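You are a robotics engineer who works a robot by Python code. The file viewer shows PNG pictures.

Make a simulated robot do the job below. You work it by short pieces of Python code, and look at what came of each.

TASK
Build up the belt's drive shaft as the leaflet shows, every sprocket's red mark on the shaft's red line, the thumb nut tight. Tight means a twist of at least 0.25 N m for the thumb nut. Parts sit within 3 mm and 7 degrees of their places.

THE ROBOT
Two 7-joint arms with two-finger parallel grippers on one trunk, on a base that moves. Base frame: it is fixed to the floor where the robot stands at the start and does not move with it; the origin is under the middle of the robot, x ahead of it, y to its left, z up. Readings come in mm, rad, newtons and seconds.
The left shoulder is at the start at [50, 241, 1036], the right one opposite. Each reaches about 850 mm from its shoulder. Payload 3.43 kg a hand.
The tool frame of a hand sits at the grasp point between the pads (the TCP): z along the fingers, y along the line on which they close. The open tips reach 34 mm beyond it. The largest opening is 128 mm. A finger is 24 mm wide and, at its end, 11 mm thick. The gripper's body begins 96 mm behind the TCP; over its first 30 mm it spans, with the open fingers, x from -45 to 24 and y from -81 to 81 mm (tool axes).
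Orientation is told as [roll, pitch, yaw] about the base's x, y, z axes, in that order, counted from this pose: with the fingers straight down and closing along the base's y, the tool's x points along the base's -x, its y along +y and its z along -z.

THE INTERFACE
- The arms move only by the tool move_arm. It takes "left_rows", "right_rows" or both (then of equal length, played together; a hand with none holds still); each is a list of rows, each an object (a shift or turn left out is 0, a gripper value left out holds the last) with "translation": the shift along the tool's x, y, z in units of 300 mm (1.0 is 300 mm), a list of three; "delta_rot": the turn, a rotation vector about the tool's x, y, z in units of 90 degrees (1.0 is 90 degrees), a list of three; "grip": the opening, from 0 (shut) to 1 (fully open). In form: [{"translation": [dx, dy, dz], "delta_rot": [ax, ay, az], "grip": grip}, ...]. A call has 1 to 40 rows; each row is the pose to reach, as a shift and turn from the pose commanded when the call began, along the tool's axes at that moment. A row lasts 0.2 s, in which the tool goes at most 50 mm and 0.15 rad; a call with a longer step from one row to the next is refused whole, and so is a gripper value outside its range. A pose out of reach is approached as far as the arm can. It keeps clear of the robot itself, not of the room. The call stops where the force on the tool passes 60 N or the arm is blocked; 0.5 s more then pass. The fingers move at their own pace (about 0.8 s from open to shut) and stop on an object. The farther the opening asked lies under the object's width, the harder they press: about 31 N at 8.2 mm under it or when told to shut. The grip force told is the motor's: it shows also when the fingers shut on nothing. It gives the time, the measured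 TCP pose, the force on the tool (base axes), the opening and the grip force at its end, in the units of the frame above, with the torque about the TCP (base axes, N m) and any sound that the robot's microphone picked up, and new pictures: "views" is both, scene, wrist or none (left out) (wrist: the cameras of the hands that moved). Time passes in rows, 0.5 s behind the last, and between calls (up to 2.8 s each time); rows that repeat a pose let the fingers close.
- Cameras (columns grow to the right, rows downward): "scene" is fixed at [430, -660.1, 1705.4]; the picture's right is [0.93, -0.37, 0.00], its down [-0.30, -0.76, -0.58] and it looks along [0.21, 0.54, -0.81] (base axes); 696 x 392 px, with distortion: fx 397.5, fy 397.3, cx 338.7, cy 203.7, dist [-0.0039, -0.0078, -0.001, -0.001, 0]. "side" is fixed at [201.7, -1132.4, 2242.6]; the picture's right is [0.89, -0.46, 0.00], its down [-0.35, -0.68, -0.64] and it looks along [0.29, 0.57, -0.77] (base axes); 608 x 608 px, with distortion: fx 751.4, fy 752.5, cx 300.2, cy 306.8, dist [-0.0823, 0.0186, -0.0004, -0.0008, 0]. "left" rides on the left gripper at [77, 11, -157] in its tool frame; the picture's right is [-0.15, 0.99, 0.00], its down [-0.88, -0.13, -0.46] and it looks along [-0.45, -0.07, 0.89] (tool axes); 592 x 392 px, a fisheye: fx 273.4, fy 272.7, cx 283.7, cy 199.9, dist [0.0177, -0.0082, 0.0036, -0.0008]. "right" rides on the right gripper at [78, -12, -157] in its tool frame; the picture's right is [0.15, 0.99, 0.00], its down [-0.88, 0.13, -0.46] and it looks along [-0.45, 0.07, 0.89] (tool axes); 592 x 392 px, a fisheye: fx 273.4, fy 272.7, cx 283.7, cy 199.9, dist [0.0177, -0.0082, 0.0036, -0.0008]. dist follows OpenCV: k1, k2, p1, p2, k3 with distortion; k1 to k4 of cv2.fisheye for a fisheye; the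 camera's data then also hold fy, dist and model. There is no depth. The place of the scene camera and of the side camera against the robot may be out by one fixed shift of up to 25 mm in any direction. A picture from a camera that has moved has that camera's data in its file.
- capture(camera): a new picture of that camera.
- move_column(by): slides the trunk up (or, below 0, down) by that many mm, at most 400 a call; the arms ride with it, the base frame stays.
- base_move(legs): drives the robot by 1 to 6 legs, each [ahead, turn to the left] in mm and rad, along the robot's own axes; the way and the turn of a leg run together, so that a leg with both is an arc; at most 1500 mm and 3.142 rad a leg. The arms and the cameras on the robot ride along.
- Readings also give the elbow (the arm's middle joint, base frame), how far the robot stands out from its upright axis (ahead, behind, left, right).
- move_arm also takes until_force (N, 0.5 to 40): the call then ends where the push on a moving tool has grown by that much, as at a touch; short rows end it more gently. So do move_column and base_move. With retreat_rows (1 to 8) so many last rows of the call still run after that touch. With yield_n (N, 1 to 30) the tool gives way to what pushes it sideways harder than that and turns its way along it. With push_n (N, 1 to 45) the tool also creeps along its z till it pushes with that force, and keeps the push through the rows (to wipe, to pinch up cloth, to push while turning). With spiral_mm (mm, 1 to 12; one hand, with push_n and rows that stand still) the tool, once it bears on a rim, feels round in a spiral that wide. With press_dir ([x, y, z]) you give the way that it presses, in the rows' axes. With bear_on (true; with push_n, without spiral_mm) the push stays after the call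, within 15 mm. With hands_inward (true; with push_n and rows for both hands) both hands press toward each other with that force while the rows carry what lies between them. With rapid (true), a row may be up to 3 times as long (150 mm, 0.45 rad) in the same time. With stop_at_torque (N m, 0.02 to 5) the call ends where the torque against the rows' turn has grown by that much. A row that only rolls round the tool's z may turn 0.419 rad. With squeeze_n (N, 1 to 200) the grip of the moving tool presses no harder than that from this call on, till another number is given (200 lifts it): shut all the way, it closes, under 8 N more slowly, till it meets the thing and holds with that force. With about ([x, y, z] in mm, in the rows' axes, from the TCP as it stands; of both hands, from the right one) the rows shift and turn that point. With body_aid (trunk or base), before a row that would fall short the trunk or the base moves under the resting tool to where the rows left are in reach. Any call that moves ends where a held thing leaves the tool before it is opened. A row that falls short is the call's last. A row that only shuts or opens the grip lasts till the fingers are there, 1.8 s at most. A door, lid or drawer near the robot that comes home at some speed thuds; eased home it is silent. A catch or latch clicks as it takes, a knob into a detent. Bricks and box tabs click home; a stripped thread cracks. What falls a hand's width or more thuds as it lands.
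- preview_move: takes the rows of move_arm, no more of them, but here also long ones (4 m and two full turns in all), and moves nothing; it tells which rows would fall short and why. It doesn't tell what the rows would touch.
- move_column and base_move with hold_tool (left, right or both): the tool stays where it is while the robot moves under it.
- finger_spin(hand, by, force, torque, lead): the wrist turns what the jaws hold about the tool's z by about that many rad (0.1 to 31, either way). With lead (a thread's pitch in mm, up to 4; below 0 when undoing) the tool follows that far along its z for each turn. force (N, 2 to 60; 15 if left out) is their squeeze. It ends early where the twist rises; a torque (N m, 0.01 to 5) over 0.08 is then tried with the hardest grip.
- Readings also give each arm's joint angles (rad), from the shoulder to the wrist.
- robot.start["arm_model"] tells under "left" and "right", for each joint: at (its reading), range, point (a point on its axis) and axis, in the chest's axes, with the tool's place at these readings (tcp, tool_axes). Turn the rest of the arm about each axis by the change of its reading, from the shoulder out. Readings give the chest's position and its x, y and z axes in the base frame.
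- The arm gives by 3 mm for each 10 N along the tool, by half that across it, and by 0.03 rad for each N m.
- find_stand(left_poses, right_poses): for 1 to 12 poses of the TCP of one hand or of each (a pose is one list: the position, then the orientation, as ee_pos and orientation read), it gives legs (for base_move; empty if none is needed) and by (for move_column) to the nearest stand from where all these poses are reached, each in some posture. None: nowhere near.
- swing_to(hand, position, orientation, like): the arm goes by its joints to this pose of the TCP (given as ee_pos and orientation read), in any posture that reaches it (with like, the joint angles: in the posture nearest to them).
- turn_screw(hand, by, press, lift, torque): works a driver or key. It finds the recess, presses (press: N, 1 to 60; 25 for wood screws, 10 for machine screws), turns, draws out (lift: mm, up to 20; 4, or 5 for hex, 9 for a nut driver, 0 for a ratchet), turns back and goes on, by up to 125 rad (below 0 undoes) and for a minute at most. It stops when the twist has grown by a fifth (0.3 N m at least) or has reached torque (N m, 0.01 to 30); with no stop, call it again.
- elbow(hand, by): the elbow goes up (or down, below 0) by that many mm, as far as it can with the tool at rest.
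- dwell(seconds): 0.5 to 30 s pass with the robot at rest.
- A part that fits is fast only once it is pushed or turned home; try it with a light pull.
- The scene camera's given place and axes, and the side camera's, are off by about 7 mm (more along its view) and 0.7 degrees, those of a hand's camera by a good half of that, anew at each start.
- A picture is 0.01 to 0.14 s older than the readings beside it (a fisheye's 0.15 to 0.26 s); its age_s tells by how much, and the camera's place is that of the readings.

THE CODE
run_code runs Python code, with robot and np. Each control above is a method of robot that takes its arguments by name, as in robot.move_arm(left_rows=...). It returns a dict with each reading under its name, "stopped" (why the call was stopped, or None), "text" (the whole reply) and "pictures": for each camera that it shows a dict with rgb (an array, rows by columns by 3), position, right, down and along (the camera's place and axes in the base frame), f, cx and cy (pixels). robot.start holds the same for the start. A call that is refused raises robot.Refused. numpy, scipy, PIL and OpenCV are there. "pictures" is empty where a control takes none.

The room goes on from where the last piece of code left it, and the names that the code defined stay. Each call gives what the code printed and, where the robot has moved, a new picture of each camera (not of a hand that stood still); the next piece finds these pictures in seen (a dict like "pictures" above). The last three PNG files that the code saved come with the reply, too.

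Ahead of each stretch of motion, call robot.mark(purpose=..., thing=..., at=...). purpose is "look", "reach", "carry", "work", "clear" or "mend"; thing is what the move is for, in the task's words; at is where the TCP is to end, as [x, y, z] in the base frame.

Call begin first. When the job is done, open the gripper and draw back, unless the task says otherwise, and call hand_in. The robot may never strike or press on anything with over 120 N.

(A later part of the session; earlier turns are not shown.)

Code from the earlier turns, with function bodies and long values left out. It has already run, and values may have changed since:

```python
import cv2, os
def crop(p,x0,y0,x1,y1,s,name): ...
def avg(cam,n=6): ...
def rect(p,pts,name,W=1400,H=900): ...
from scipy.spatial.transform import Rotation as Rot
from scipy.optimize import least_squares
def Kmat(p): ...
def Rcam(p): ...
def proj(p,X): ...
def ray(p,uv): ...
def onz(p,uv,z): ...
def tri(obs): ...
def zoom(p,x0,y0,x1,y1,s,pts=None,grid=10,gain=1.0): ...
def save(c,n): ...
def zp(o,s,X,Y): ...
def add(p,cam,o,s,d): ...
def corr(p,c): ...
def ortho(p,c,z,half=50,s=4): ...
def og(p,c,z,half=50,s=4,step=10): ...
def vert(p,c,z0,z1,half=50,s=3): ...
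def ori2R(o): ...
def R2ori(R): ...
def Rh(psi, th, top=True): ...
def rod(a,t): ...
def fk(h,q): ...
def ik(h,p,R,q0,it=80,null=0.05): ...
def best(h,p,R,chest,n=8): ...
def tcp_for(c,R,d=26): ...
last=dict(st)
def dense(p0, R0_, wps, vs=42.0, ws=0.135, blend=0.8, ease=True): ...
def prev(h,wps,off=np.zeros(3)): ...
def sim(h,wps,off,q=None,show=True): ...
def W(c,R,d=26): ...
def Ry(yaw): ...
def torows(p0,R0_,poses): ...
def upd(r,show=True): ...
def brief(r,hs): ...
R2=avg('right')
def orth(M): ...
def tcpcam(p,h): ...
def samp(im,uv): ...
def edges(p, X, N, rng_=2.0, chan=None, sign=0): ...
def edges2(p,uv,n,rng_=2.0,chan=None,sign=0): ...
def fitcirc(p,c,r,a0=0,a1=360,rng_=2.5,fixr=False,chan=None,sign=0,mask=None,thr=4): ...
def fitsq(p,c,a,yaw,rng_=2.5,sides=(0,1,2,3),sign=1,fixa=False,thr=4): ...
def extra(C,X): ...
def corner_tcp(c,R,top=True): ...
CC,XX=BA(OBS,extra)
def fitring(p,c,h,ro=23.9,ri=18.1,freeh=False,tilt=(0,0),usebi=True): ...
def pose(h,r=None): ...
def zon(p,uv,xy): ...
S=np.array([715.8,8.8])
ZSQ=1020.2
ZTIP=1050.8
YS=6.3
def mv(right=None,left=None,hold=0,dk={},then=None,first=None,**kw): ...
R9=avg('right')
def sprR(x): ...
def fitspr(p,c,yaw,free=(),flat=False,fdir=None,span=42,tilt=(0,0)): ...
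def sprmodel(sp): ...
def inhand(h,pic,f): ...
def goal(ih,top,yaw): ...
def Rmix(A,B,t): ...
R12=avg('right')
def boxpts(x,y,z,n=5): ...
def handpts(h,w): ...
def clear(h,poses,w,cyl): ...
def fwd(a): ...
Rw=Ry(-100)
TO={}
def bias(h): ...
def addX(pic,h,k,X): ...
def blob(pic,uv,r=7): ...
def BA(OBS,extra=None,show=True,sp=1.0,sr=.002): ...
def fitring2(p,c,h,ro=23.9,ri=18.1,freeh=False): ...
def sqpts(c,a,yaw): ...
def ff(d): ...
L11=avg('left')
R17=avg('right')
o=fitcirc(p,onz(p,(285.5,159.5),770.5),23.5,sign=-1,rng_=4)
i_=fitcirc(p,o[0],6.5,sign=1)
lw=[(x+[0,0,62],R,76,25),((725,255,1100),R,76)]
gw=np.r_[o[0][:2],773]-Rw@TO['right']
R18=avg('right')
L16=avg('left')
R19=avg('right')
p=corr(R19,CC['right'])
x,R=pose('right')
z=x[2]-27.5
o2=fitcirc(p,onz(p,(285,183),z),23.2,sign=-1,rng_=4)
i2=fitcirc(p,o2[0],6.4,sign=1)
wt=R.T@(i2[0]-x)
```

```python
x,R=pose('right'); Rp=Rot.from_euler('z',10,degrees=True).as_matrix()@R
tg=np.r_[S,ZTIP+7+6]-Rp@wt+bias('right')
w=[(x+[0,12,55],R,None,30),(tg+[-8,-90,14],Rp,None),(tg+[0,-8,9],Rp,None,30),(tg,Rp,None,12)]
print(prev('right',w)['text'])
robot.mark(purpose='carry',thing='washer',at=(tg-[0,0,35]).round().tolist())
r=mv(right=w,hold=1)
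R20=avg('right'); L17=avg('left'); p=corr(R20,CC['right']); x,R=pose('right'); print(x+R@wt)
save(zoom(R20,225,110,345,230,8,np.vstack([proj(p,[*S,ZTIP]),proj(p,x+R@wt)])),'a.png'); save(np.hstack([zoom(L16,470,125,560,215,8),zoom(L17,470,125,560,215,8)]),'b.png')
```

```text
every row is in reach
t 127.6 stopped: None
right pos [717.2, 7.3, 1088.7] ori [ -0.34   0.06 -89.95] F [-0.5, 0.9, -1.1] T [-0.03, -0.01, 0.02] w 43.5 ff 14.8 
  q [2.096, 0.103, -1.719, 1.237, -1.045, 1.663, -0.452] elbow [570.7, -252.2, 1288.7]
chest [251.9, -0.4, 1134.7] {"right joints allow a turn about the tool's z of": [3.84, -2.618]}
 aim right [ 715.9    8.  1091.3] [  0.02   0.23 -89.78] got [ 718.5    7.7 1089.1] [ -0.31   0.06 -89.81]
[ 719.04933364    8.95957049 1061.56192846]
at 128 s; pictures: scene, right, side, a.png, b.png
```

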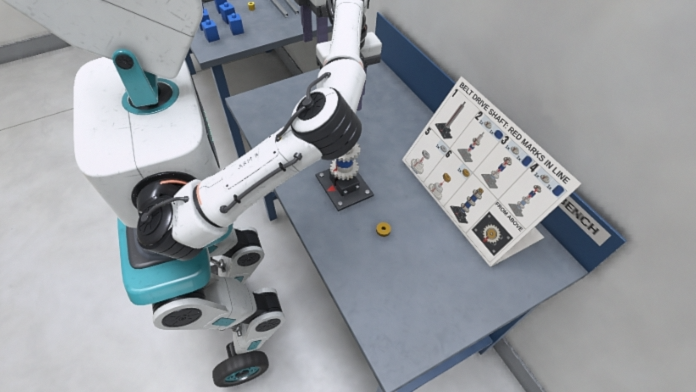

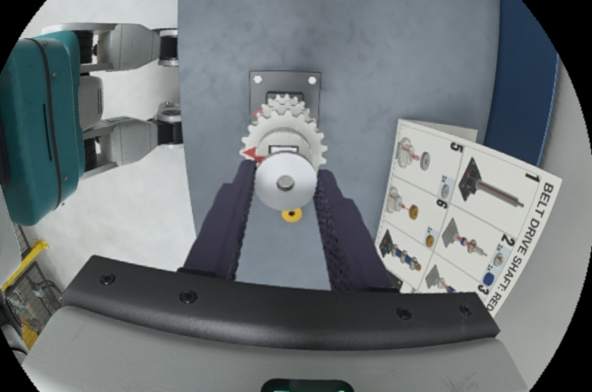

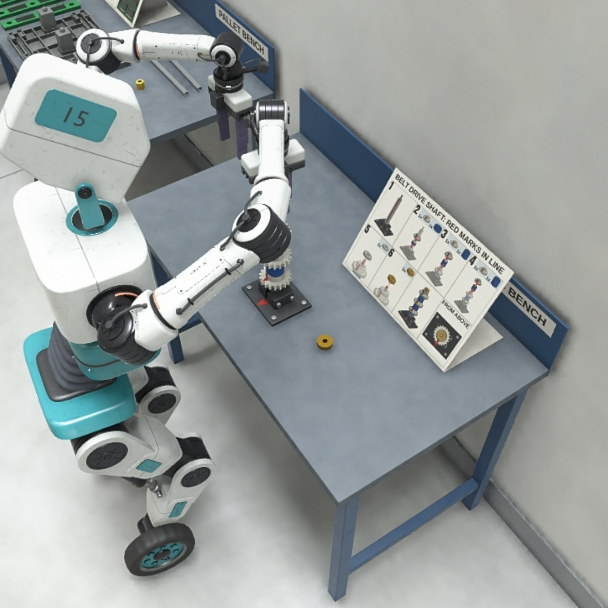

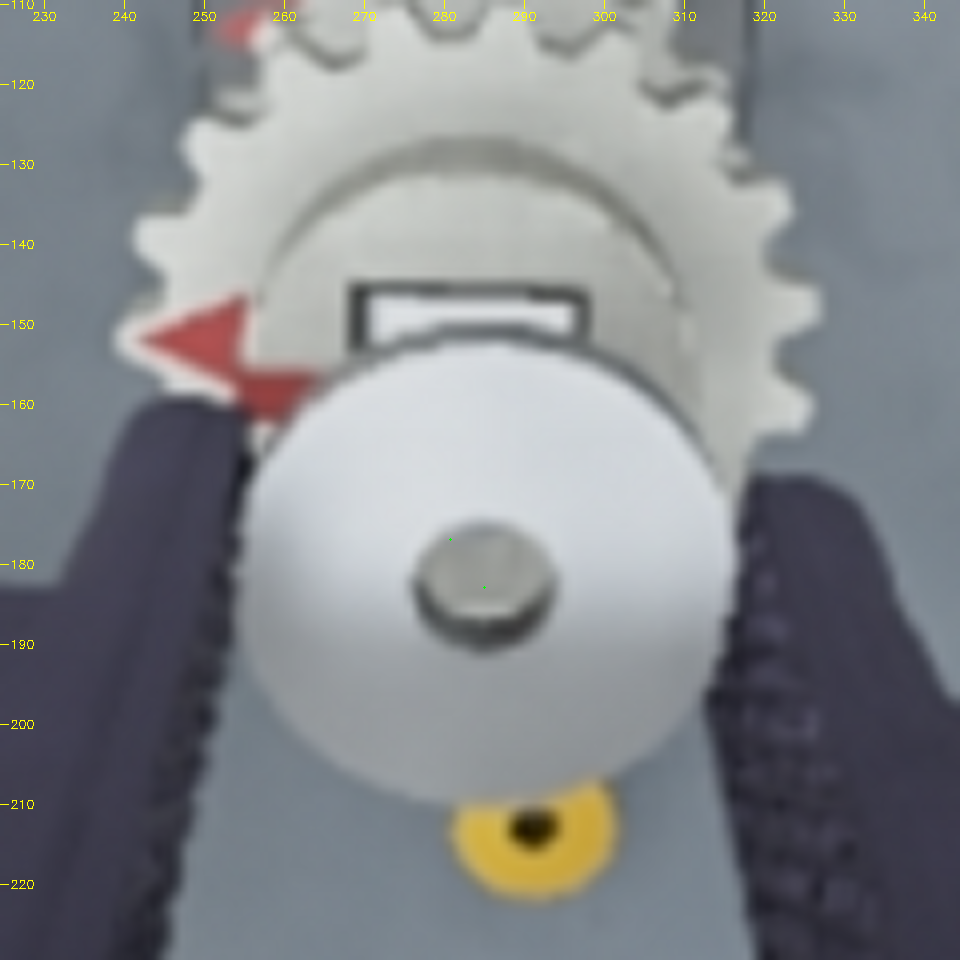

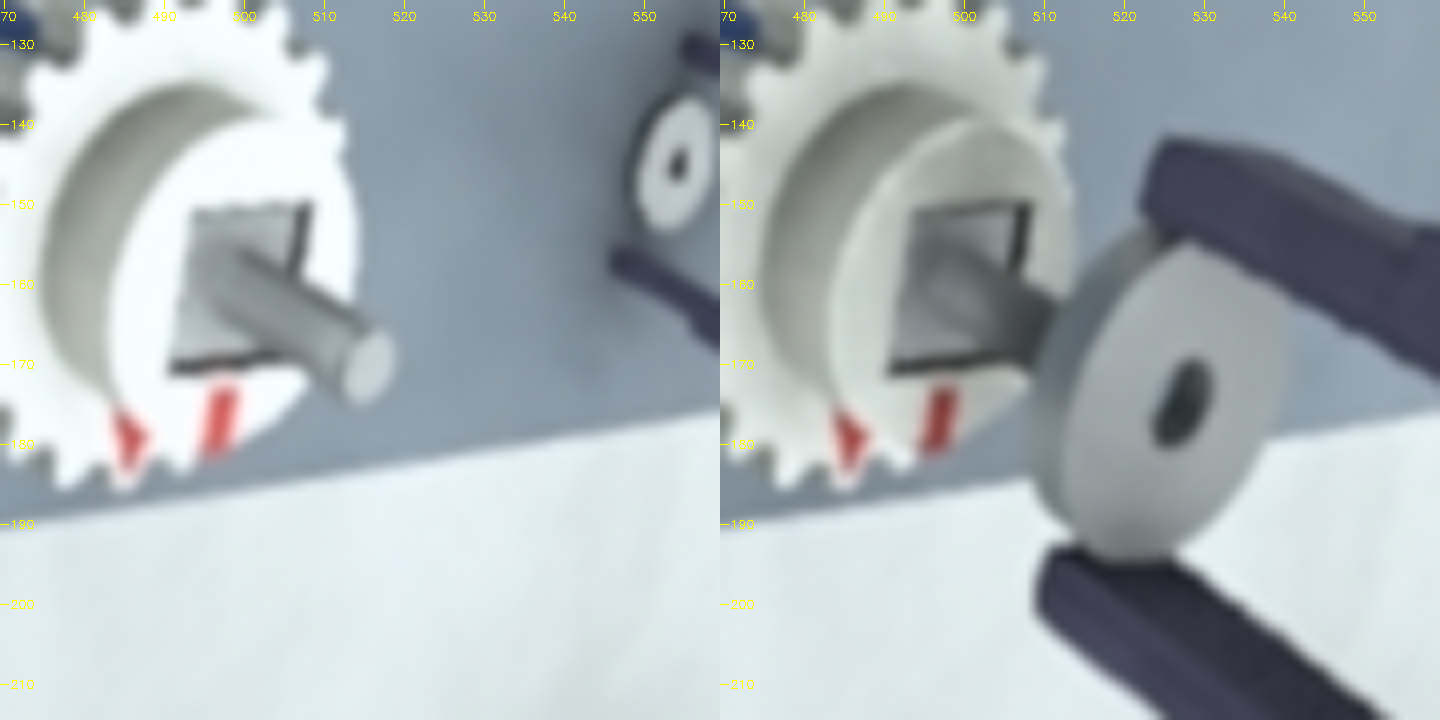

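```python
pr=corr(R20,CC['right']); pl=corr(L16,CC['left']); pl2=dict(pl); pl2['rgb']=L17['rgb']
q=fitsq(pr,onz(pr,(283,158),ZSQ),10.85,YS,sides=(1,),sign=-1,fixa=True,rng_=2); print(q[:4])
g0=L16['rgb'][130:160,472:508].astype(np.float32).mean(2); g1=L17['rgb'][130:160,472:508].astype(np.float32).mean(2); print('left shift',cv2.phaseCorrelate(g0,g1))
tl=fitcirc(pl,onz(pl,(515.6,170.3),ZTIP),5.08,sign=-1,fixr=True,rng_=1.5); utl=proj(pl,tl[0])[0]
wl=fitcirc(pl2,onz(pl2,(527.4,175),1063),6.4,sign=1,fixr=True,rng_=1.5); uwl=proj(pl2,wl[0])[0]
wr=fitcirc(pr,onz(pr,(285.1,182.9),1061.5),6.4,sign=1,fixr=True,rng_=1.5); uwr=proj(pr,wr[0])[0]
print(utl,uwl,uwr)
# the two visible corners of the bore, and the side edges of the square's top, in the right view
c1=zp((225,110),8,349,282); c2=zp((225,110),8,588,290); e1=zp((225,110),8,367,320); e2=zp((225,110),8,575,320)
def solve(pr,pl,utl,uwl,uwr,c1,c2,e1,e2,z0):
    def ff(v):
        W_,dr,dl=v[:3],v[3:6],v[6:9]; B_=sqpts(np.r_[S,1021.8],12.55,YS)
        m=onz(pr,(e1+e2)/2,ZSQ-dr[2])+dr
        return np.r_[(proj(pl,np.r_[S,ZTIP]-dl)[0]-utl)/.15,(proj(pl,W_-dl)[0]-uwl)/.15,(proj(pr,W_-dr)[0]-uwr)/.15,
          (proj(pr,B_[1]-dr)[0]-c1)/.5,(proj(pr,B_[0]-dr)[0]-c2)/.5,(m[:2]-S)@fwd(YS)[:2]/.15,dr/2,dl/3,(W_[2]-dr[2]-z0)/1.5]
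    s=least_squares(ff,np.r_[S,z0,np.zeros(6)]); print(s.x.round(2),s.fun.round(1)); return s.x
v=solve(pr,pl,utl,uwl,uwr,c1,c2,e1,e2,1062.5); print('offset',S-v[:2])
save(zoom(R20,268,165,303,200,24,np.vstack([proj(pr,[np.r_[S,ZTIP]-v[3:6]+5.08*fwd(a) for a in range(0,360,20)])]),grid=0),'a.png')
```

```text
(array([ 701.68253334,   11.56829036, 1020.2       ]), 10.85, np.float64(5.6152147444149785), np.float64(0.05745357212832669))
left shift ((-0.2081011957038683, -0.22783831275978272), 0.8762705365816752)
[515.73435908 170.56311047] [527.30832305 175.07054974] [285.0650684  182.93473669]
[ 717.83    6.42 1067.03   -1.03   -3.58    3.04   -0.29    0.1    -0.23] [-0.   0.3  0.  -0.2 -0.2 -0.   1.1  0.3  0.5  0.3  0.4 -0.5 -1.8  1.5 -0.1  0.  -0.1  1. ]
offset [-2.03308958  2.38000123]
at 128 s; pictures: a.png
```

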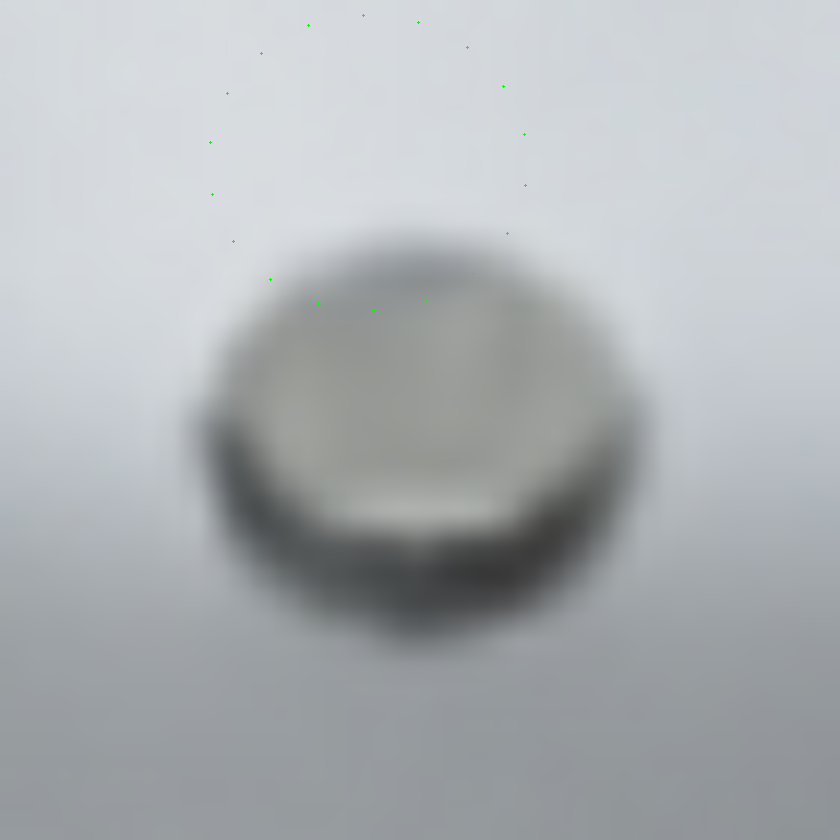

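```python
x,R=pose('right')
r=mv(right=[(x+[-2.0,2.4,-6.5],R,None,4)],dk=dict(blend=0),hold=1)
R21=avg('right'); L18=avg('left')
pr=corr(R21,CC['right']); pl2['rgb']=L18['rgb']
wl=fitcirc(pl2,onz(pl2,proj(pl,[*S,1060.5])[0],1060),6.4,sign=1,fixr=True,rng_=2); uwl=proj(pl2,wl[0])[0]
wr=fitcirc(pr,onz(pr,(285.1,182.9),1055),6.4,sign=1,fixr=True,rng_=1.5); uwr=proj(pr,wr[0])[0]; print(uwl,uwr)
save(zoom(R21,260,140,310,200,16,proj(pr,[wr[0]-[0,0,9.7]+5.08*fwd(a) for a in range(0,360,20)])),'a.png'); save(zoom(L18,470,125,560,215,8,proj(pl,[[*S,z] for z in (ZTIP,1060.5)])),'b.png')
```

```text
t 128.5 stopped: None
right pos [714.1, 10.8, 1083.6] ori [ -0.34   0.06 -89.95] F [0.6, 0.3, -1.0] T [-0.02, 0.01, 0.02] w 43.5 ff 14.9 
  q [2.087, 0.101, -1.721, 1.255, -1.049, 1.649, -0.44] elbow [573.1, -251.6, 1286.6]
chest [251.9, -0.4, 1134.7] {"right joints allow a turn about the tool's z of": [3.84, -2.618]}
 aim right [ 716.5   10.1 1082.6] [ -0.31   0.06 -89.81] got [ 714.8    9.5 1083.9] [ -0.25  -0.04 -89.75]
[521.3935908  174.63057072] [285.08210061 182.99255103]
at 128 s; pictures: scene, right, side, a.png, b.png
```

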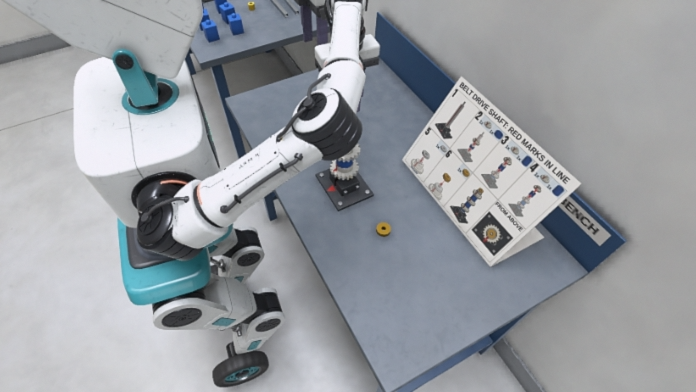

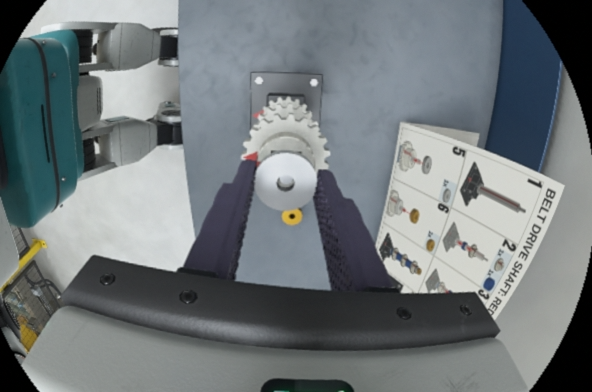

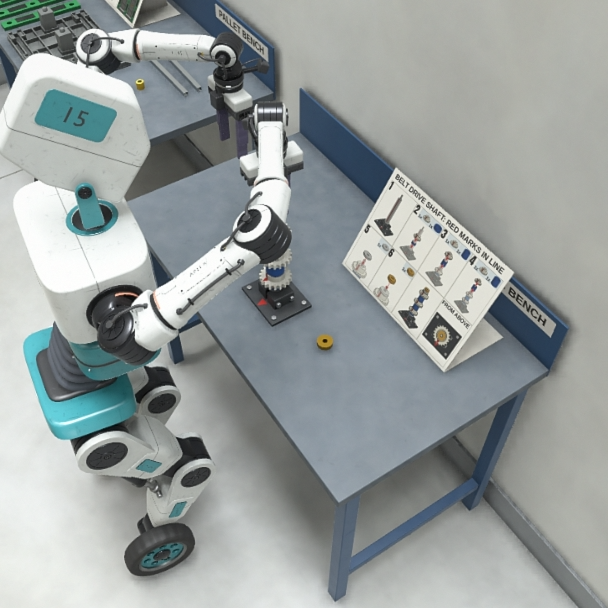

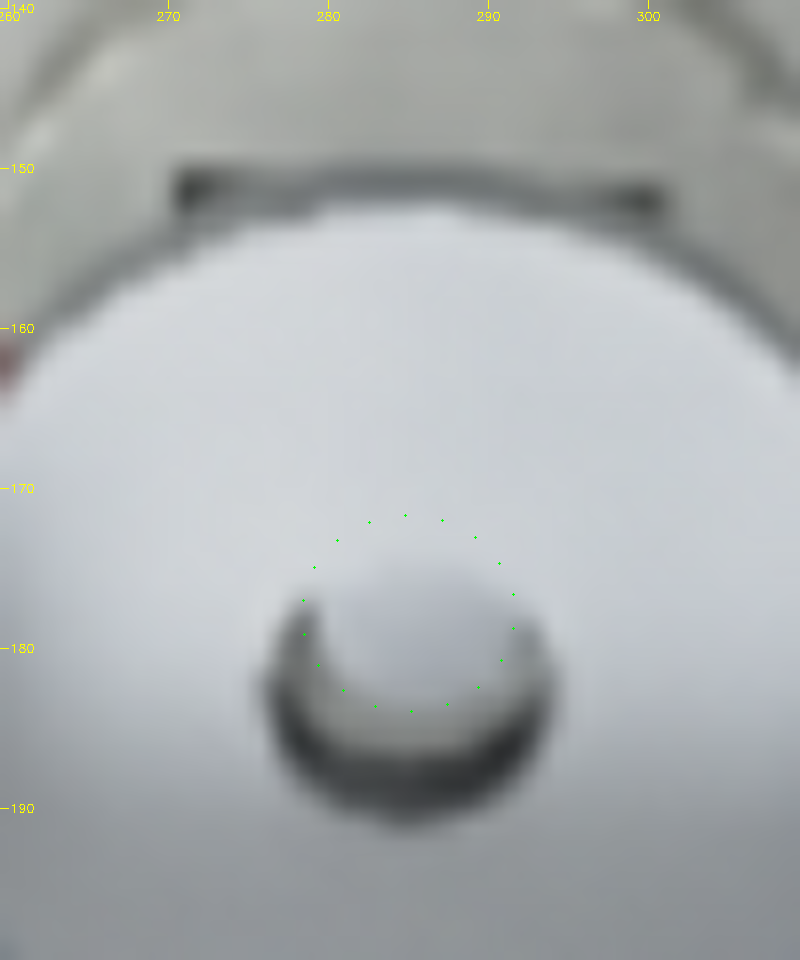

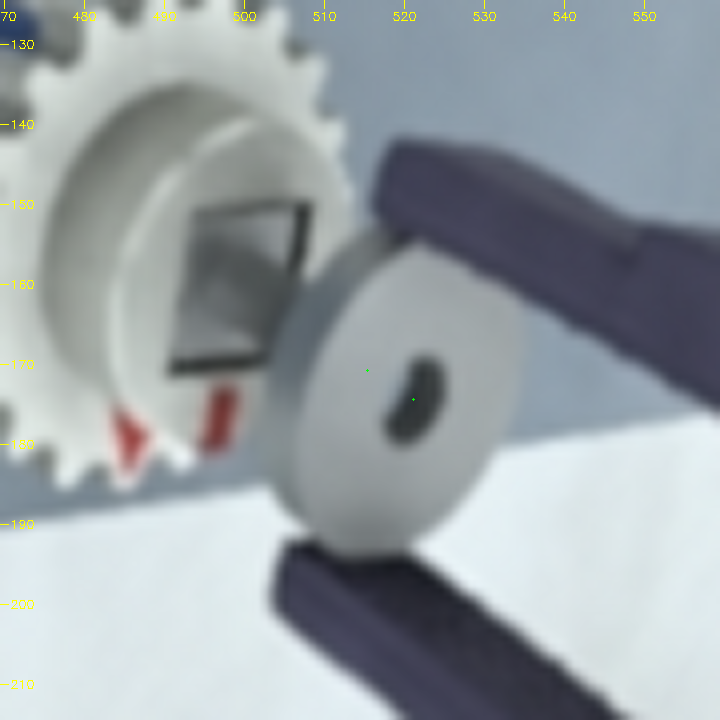

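```python
x,R=pose('right'); d=np.array([0.4,0.1,0]); e0=np.array(last['right_ee_pos'])
r=mv(right=[(x+d+[0,0,-2],R,None,2.1),(x+d+[0,0,-10],R,None,2.5),(x+d+[0,0,-37],R,None,4)],dk=dict(blend=0),until_force=4)
print(pose('right')[0]-x,last['right_ee_pos']-e0)
R22=avg('right'); L19=avg('left')
save(np.hstack([zoom(R22,240,135,330,225,8),zoom(L19,460,115,550,205,8)]),'a.png')
```

```text
t 131.2 stopped: stopped in row 11 (right hand): the force on the tool changed by as much as was asked; the commanded pose now lies on the row's line, as far along as the tool got
right pos [714.9, 10.5, 1052.2] ori [ -0.23   0.06 -89.95] F [-0.3, 0.6, 0.3] T [-0.03, -0.03, 0.04] w 43.4 ff 14.8 
  q [2.056, 0.115, -1.763, 1.314, -1.068, 1.578, -0.421] elbow [578.4, -255.7, 1276.9]
chest [251.7, -0.4, 1134.8] {"right joints allow a turn about the tool's z of": [3.84, -2.618], 'stopped in row 11 (right hand)': "the force on the tool changed by as much as was asked; the commanded pose now lies on the row's line, as far along as the tool got"}
 aim right [ 715.2    9.6 1046.9] [ -0.25  -0.04 -89.75] got [ 716.     9.4 1052.5] [ -0.25  -0.01 -89.86]
[  1.26664174  -0.12986847 -31.444041  ] [  0.8  -0.3 -31.4]
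at 131 s; pictures: scene, right, side, a.png
```

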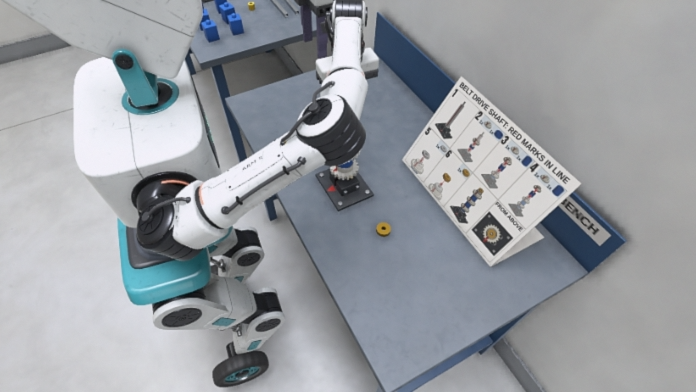

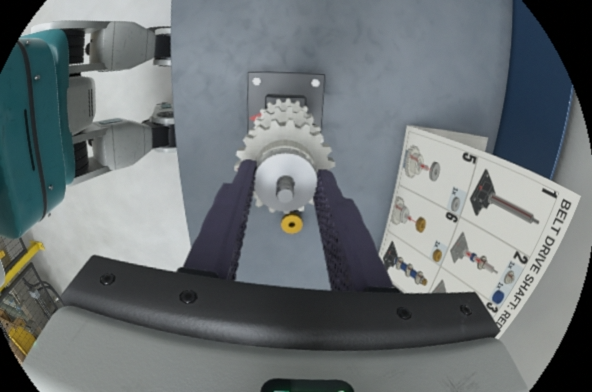

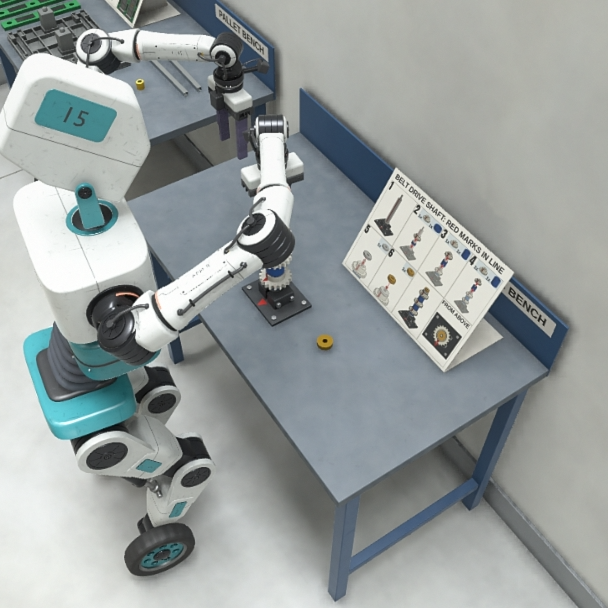

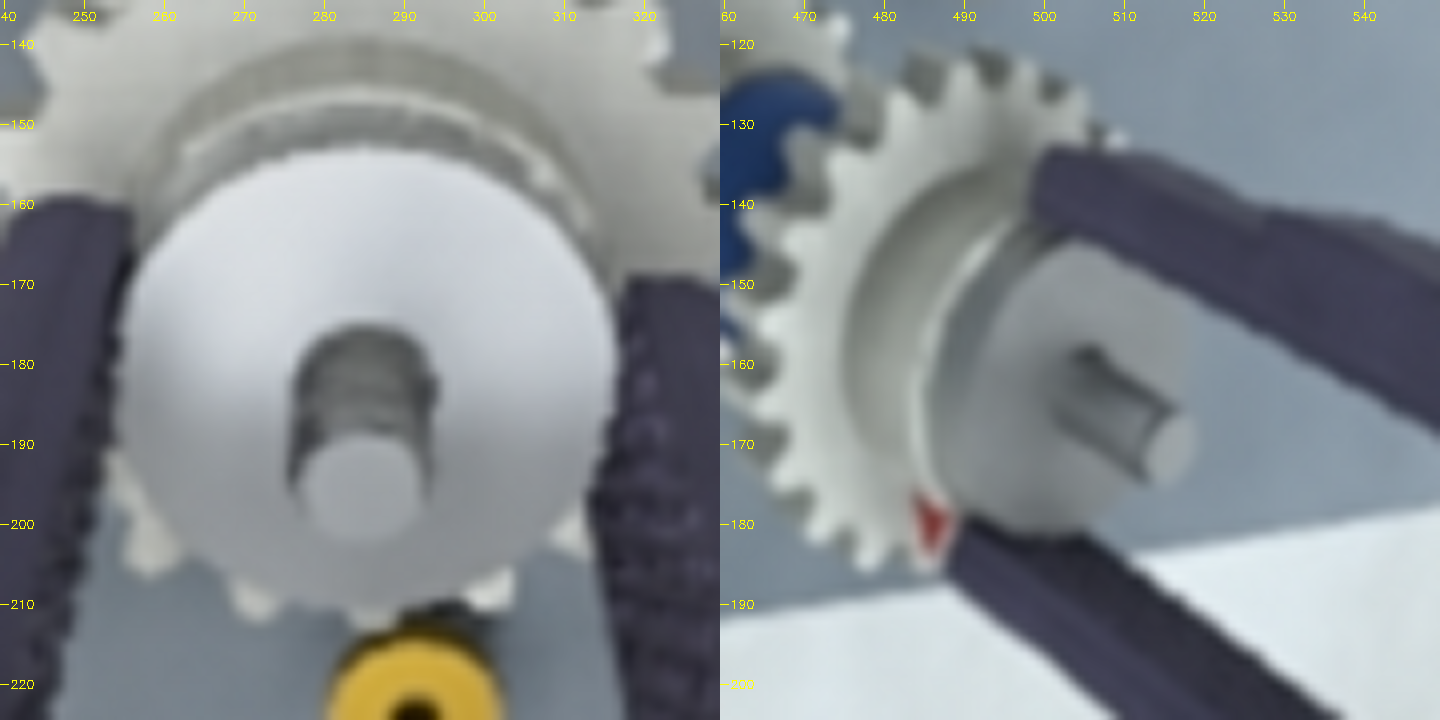

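```python
x,R=pose('right'); XW=x.copy(); EW=np.array(last['right_ee_pos']); Rn=Ry(-90)
w=[(x+[0,-25,22],R,62,18),((745,-150,1040),Rn,62),((756,-180,930),Rn,62),((755.8,-180.5,840),Rn,62,32)]
ST=dict(stud=(*S,6,763,1051),hub=(*S,26,763,1029),disc=(*S,41,763,1004))
clear('right',dense(x,R,w+[((756,-180,797),Rn,62)]),62,ST); tx=prev('right',w)['text']; print(tx)
robot.mark(purpose='clear',thing='washer',at=w[0][0].round().tolist())
r=mv(right=[],first={'right':62})
robot.mark(purpose='reach',thing='thumb nut',at=[756,-180,797])
r=mv(right=w,hold=1)
R23=avg('right'); L20=avg('left'); p=corr(R23,CC['right']); SC4=avg('scene',3); SD4=avg('side',3)
for z in (777,779,781):
    o=fitcirc(p,[756.3,-178.5,z],20.5,rng_=5,chan=[1,0,-1.],sign=-1); i_=fitcirc(p,o[0],5.8,sign=1); print(o[:3],i_[:3])
save(zoom(R23,245,120,330,205,10,np.vstack([o[3],i_[3]])),'a.png')
p3=corr(R9,CC['right']); n3=fitcirc(p3,[756,-179,780],5.8,sign=1,rng_=5); print(n3[:3],fitcirc(p3,n3[0],20.5,np.r_[0:180:6],chan=[1,0,-1.],sign=-1)[:3])
for z in (762,764,766): print(z,fitcirc(p3,[*n3[0][:2],z],20.5,np.r_[230:310:5],fixr=True,rng_=3,chan=[1,0,-1.],sign=-1)[:3])
```

```text
table [256, 261, 269, 269, 261, 250, 229, 195, 156, 119, 86, 53, 21, 3, 0]
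stud [24, 24, 25, 38, 70, 107, 134, 111, 90, 82, 82, 82, 81, 81, 81]
hub [4, 4, 6, 19, 50, 87, 116, 121, 91, 71, 62, 62, 61, 61, 61]
disc [15, 20, 28, 29, 40, 72, 101, 118, 106, 77, 55, 47, 46, 46, 46]
every row is in reach
t 132.0 stopped: None
right pos [715.0, 10.5, 1052.1] ori [ -0.23   0.06 -89.95] F [-0.3, 0.2, 0.3] T [-0.02, -0.04, 0.02] w 62.2 ff 0.0 
  q [2.056, 0.115, -1.763, 1.314, -1.068, 1.578, -0.421] elbow [578.4, -255.7, 1276.9]
chest [251.8, -0.4, 1134.8] {'left_mean force': [0.06, 0.17, 0.12], 'right_mean force': [0.38, -0.11, -0.2], "right joints allow a turn about the tool's z of": [3.84, -2.618]}
 aim right [ 716.     9.4 1052.5] [ -0.25  -0.01 -89.86] got [ 716.     9.4 1052.4] [ -0.25  -0.01 -89.85]
t 135.1 stopped: None
right pos [754.6, -178.4, 839.0] ori [  0.11   0.23 -90.3 ] F [0.2, 0.3, 0.2] T [0.02, 0.01, 0.01] w 62.2 ff 0.0 
  q [1.731, 0.583, -1.995, 1.569, -1.431, 1.234, -0.632] elbow [568.1, -397.7, 1167.9]
chest [251.8, -0.4, 1135.1] {"right joints allow a turn about the tool's z of": [3.84, -2.269]}
 aim right [ 755.8 -180.5  840. ] [  0.   0. -90.] got [ 754.8 -178.6  838.5] [  0.22   0.05 -90.13]
(array([ 755.9174451 , -174.82511306,  777.        ]), np.float64(20.142001292706126), np.float64(0.17739664706969904)) (array([ 756.03124301, -175.18514422,  777.        ]), np.float64(6.000363471867185), np.float64(0.13308842593041081))
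(array([ 755.79148139, -174.1209402 ,  779.        ]), np.float64(19.950535754309442), np.float64(0.17010234458386542)) (array([ 755.90250344, -174.47618336,  779.        ]), np.float64(5.943356877219562), np.float64(0.1301021689907027))
(array([ 755.66736127, -173.41316109,  781.        ]), np.float64(19.7676493235347), np.float64(0.1714306731933828)) (array([ 755.77730963, -173.76406885,  781.        ]), np.float64(5.886942331568765), np.float64(0.12999692641961635))
(array([ 755.69330786, -177.14790014,  780.        ]), np.float64(5.830865239415549), np.float64(0.08765303447782724)) (array([ 755.74009633, -177.15745952,  780.        ]), np.float64(19.266242665404747), np.float64(0.12375834888092285))
Traceback (most recent call last):
  File "code67", line 15, in <module>
    for z in (762,764,766): print(z,fitcirc(p3,[*n3[0][:2],z],20.5,np.r_[230:310:5],fixr=True,rng_=3,chan=[1,0,-1.],sign=-1)[:3])
                                    ~~~~~~~^^^^^^^^^^^^^^^^^^^^^^^^^^^^^^^^^^^^^^^^^^^^^^^^^^^^^^^^^^^^^^^^^^^^^^^^^^^^^^^^^
  File "code18", line 22, in fitcirc
    Q=onz(p,uv[ok],c[2])[:,:2]
      ~~~^^^^^^^^^^^^^^^
  File "code3", line 21, in onz
    v=ray(p,uv); t=(z-p['position'][2])/v[:,2]; return (p['position']+v*t[:,None]).squeeze()
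  File "code3", line 19, in ray
    n=n.reshape(-1,2); v=np.c_[n,np.ones(len(n))]@Rcam(p); return v/np.linalg.norm(v,axis=1,keepdims=True)
      ^^^^^^^^^
AttributeError: 'NoneType' object has no attribute 'reshape'
at 135 s; pictures: scene, right, side, a.png
```

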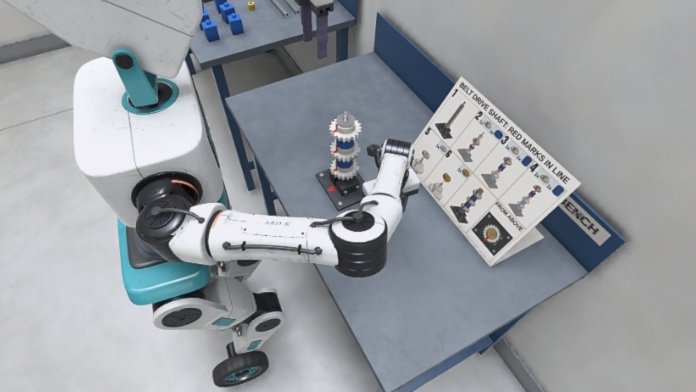

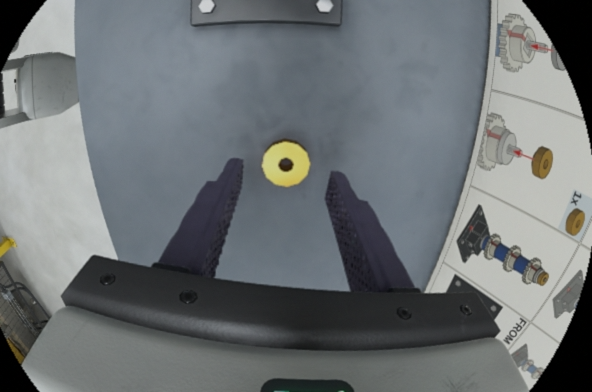

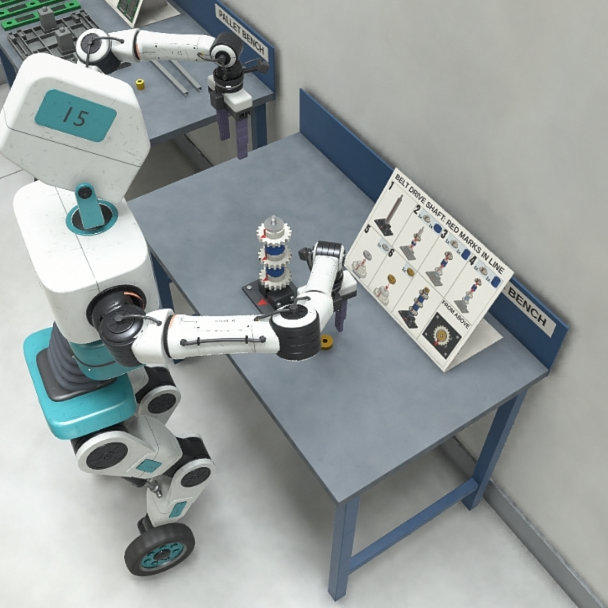

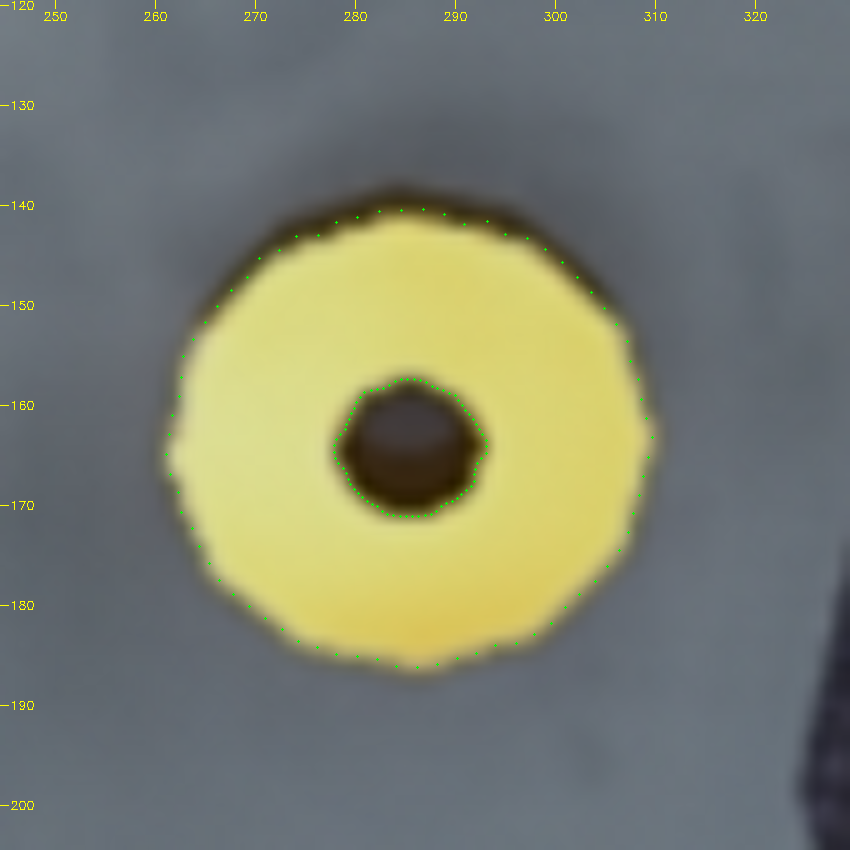

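```python
def fitnut(p,c,rng_=3):
    o=fitcirc(p,c,19.6,np.r_[0:360:2.],rng_=rng_,sign=-1); Q=onz(p,o[3],c[2])[:,:2]-o[0][:2]
    a=np.arctan2(Q[:,1],Q[:,0]); rr=np.clip(np.hypot(*Q.T)-o[1],-.7,.7); ph=np.angle((rr*np.exp(12j*a)).sum())/12
    return o[0],o[1],np.degrees(ph)
for z in (777,779,781): print(fitnut(p,[755.9,-174.5,z]),fitnut(p3,onz(p3,proj(p3,n3[0])[0],z)))
for k,uv in (('FR',(207,7)),('BR',(325,7))): print(k,onz(p,uv,779.3)-XX[k])
p2=corr(R2,CC['right']); c=onz(p2,zp((50,0),5,1003,214),780); d=(c-p2['position'])[:2]; d/=np.linalg.norm(d)
print(zon(p2,zp((50,0),5,1003,265),c[:2]-19.6*d),zon(p2,zp((50,0),5,1003,298),c[:2]-19.6*d))
for z in (762,764,766):
    try: print(z,fitcirc(p,[755.9,-174.48,z],5.9,np.r_[235:305:5],fixr=True,rng_=2,chan=[0,0,1.],sign=-1,thr=2)[:3])
    except Exception as e: print(z,'none')
```

```text
(array([ 756.01737662, -175.14205587,  777.        ]), np.float64(19.868269596421623), np.float64(11.502323512199126)) (array([ 755.65944228, -173.76736997,  777.        ]), np.float64(19.337459257337024), np.float64(7.207752153598823))
(array([ 755.89053796, -174.4324094 ,  779.        ]), np.float64(19.684964238762525), np.float64(11.491212076800842)) (array([ 755.70633353, -176.63618148,  779.        ]), np.float64(19.139538735924052), np.float64(6.9894993975363295))
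(array([ 755.76721108, -173.72529601,  781.        ]), np.float64(19.50010431652287), np.float64(11.485627586297307)) (array([ 755.75039949, -179.50117735,  781.        ]), np.float64(18.945388537524803), np.float64(7.3675621335072385))
FR [ 1.68813143  1.94886297 -0.01382918]
BR [0.09573507 1.76393782 0.07690588]
[ 746.6 -193.9  779.9] [ 746.6 -193.9  767.2]
762 (array([ 755.87448789, -175.02003454,  762.        ]), 5.9, np.float64(0.05477556384528315))
764 (array([ 755.74451387, -174.30190088,  764.        ]), 5.9, np.float64(0.048236649133445386))
766 (array([ 755.64348297, -173.58992523,  766.        ]), 5.9, np.float64(0.047838080805150174))
at 135 s; pictures: none, as the robot has not moved
```

```python
Rn=Ry(-93.5); g=np.array([756.0,-175.15,797.6])-Rn@np.array([2.3,.45,0])
r=mv(right=[(g,Rn,62,16)],hold=1,then={'right':0},squeeze_n=22)
R24=avg('right'); p=corr(R24,CC['right']); x,R=pose('right')
for dz in (19,21,23):
    c=onz(p,(285,186),x[2]-dz); i_=fitcirc(p,c,6,sign=1,rng_=4); n=fitnut(p,i_[0]); print(R.T@(i_[0]-x),i_[1],n[1:])
save(zoom(R24,240,140,330,230,9,i_[3]),'a.png')
```

```text
t 137.6 stopped: None
right pos [753.5, -178.6, 799.5] ori [  0.06   0.06 -93.62] F [0.9, 0.9, 0.5] T [0.01, 0.03, -0.01] w 38.4 ff 13.5 
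  q [1.655, 0.559, -2.018, 1.529, -1.477, 1.171, -0.572] elbow [573.4, -391.2, 1151.6]
chest [251.9, -0.4, 1135.1] {'left_mean force': [-0.09, -0.05, 0.21], 'right_mean force': [0.24, 0.05, -0.09], "right joints allow a turn about the tool's z of": [3.665, -2.443]}
 aim right [ 755.4 -177.4  797.6] [  0.    0.  -93.5] got [ 755.7 -178.7  799.5] [ -0.01   0.02 -93.54]
[ 2.46078916  0.15628432 19.00062279] 6.081414979943946 (np.float64(19.709759870086124), np.float64(11.473207639157089))
[ 1.56658436  0.29611924 21.00035861] 6.150229337972474 (np.float64(19.938203497718916), np.float64(11.462175190678463))
[ 0.67060874  0.43352317 23.00009442] 6.2226028081557185 (np.float64(20.1647690068277), np.float64(11.469160290826812))
at 138 s; pictures: scene, right, side, a.png
```

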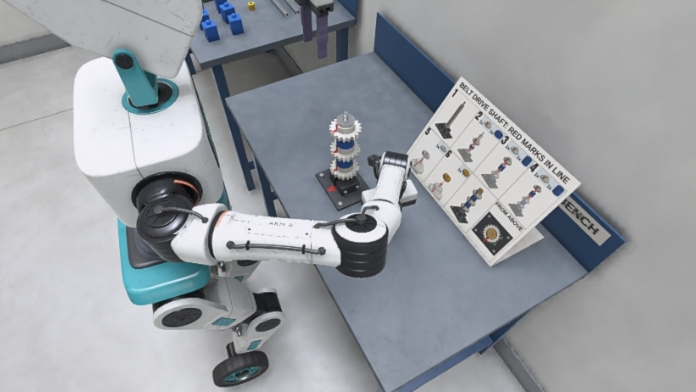

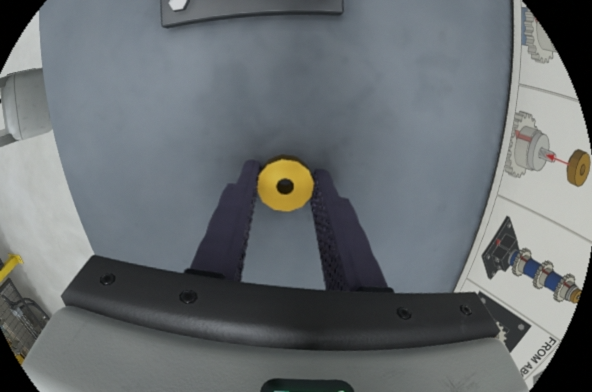

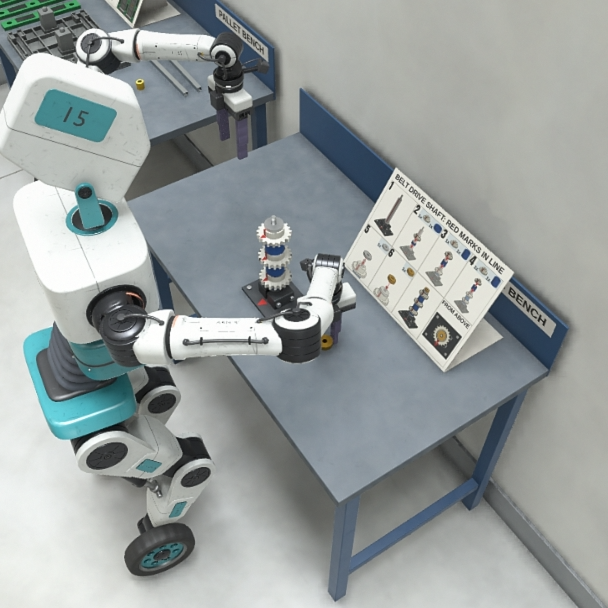

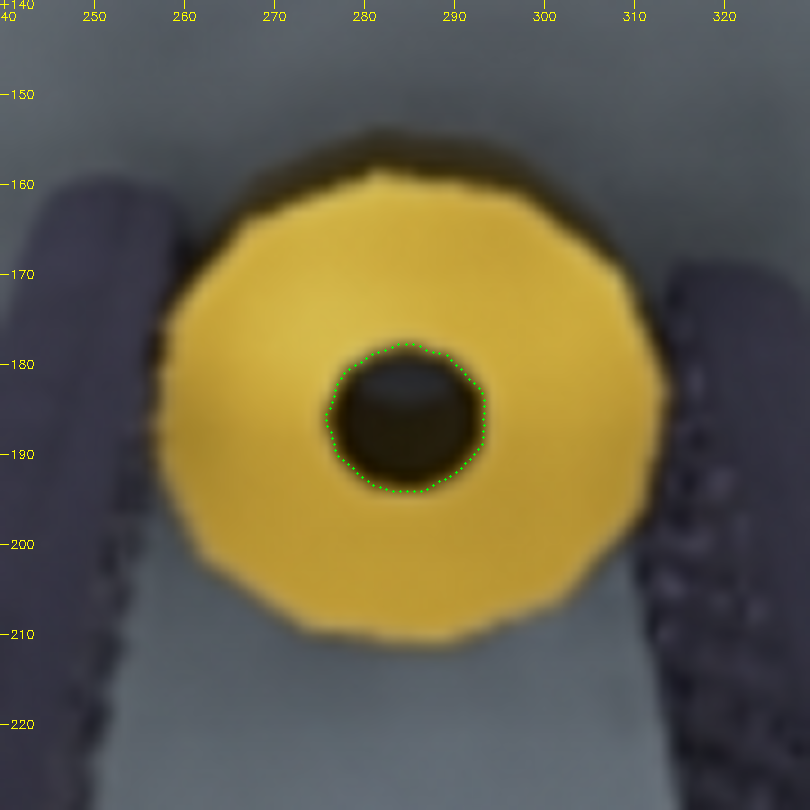

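```python
x,R=pose('right'); Rp=Ry(-75); nt=np.array([1.57,.3,21.])
tg=np.array([715.9,11.6,1071.5])-Rp@nt+bias('right')
w=[(x+[0,0,55],R,None,30),(tg+[20,-95,10],Rp,None),(tg+[1,-8,8],Rp,None,30),(tg,Rp,None,12)]
ds=dense(x,R,w); clear('right',ds,38,ST); print([(int(np.linalg.norm((q[0])[:2]-S)),int(q[0][2]-35)) for q in ds])
robot.mark(purpose='carry',thing='thumb nut',at=(tg-[0,0,8]).round().tolist())
r=mv(right=w,hold=1)
R25=avg('right'); L21=avg('left'); p=corr(R25,CC['right']); x,R=pose('right'); print(x+R@nt)
save(zoom(R25,225,110,345,230,8,np.vstack([proj(p,[*S,ZTIP]),proj(p,x+R@nt)])),'a.png'); save(np.hstack([zoom(L20,470,125,560,215,8),zoom(L21,470,125,560,215,8,proj(pl,[[*S,z] for z in (ZTIP,1070,1075)]))]),'b.png')
```

```text
table [4, 19, 47, 83, 122, 162, 201, 241, 278, 300, 304, 303, 299, 296, 295]
stud [80, 80, 78, 69, 58, 72, 101, 103, 87, 66, 42, 22, 16, 13, 13]
hub [60, 60, 58, 49, 54, 83, 97, 83, 69, 57, 42, 37, 33, 30, 29]
disc [45, 45, 43, 43, 69, 96, 82, 68, 65, 66, 63, 62, 58, 55, 54]
[(191, 766), (191, 781), (189, 809), (180, 845), (166, 884), (151, 924), (136, 963), (120, 1003), (104, 1040), (81, 1062), (53, 1066), (24, 1065), (6, 1061), (1, 1058), (1, 1057)]
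t 140.9 stopped: None
right pos [717.1, 10.6, 1090.7] ori [ -0.06   0.23 -75.11] F [0.0, 0.0, -1.0] T [-0.01, 0.01, 0.01] w 38.5 ff 18.2 
  q [2.082, 0.096, -1.688, 1.225, -1.066, 1.682, -0.703] elbow [573.1, -252.4, 1285.1]
chest [250.8, -1.1, 1133.7] {"right joints allow a turn about the tool's z of": [4.189, -2.269]}
 aim right [ 717.3   10.  1092.5] [  0.   0. -75.] got [ 716.9    9.4 1092.4] [ -0.25   0.21 -75.  ]
[ 716.72227951   11.07904824 1071.37972509]
at 141 s; pictures: scene, right, side, a.png, b.png
```

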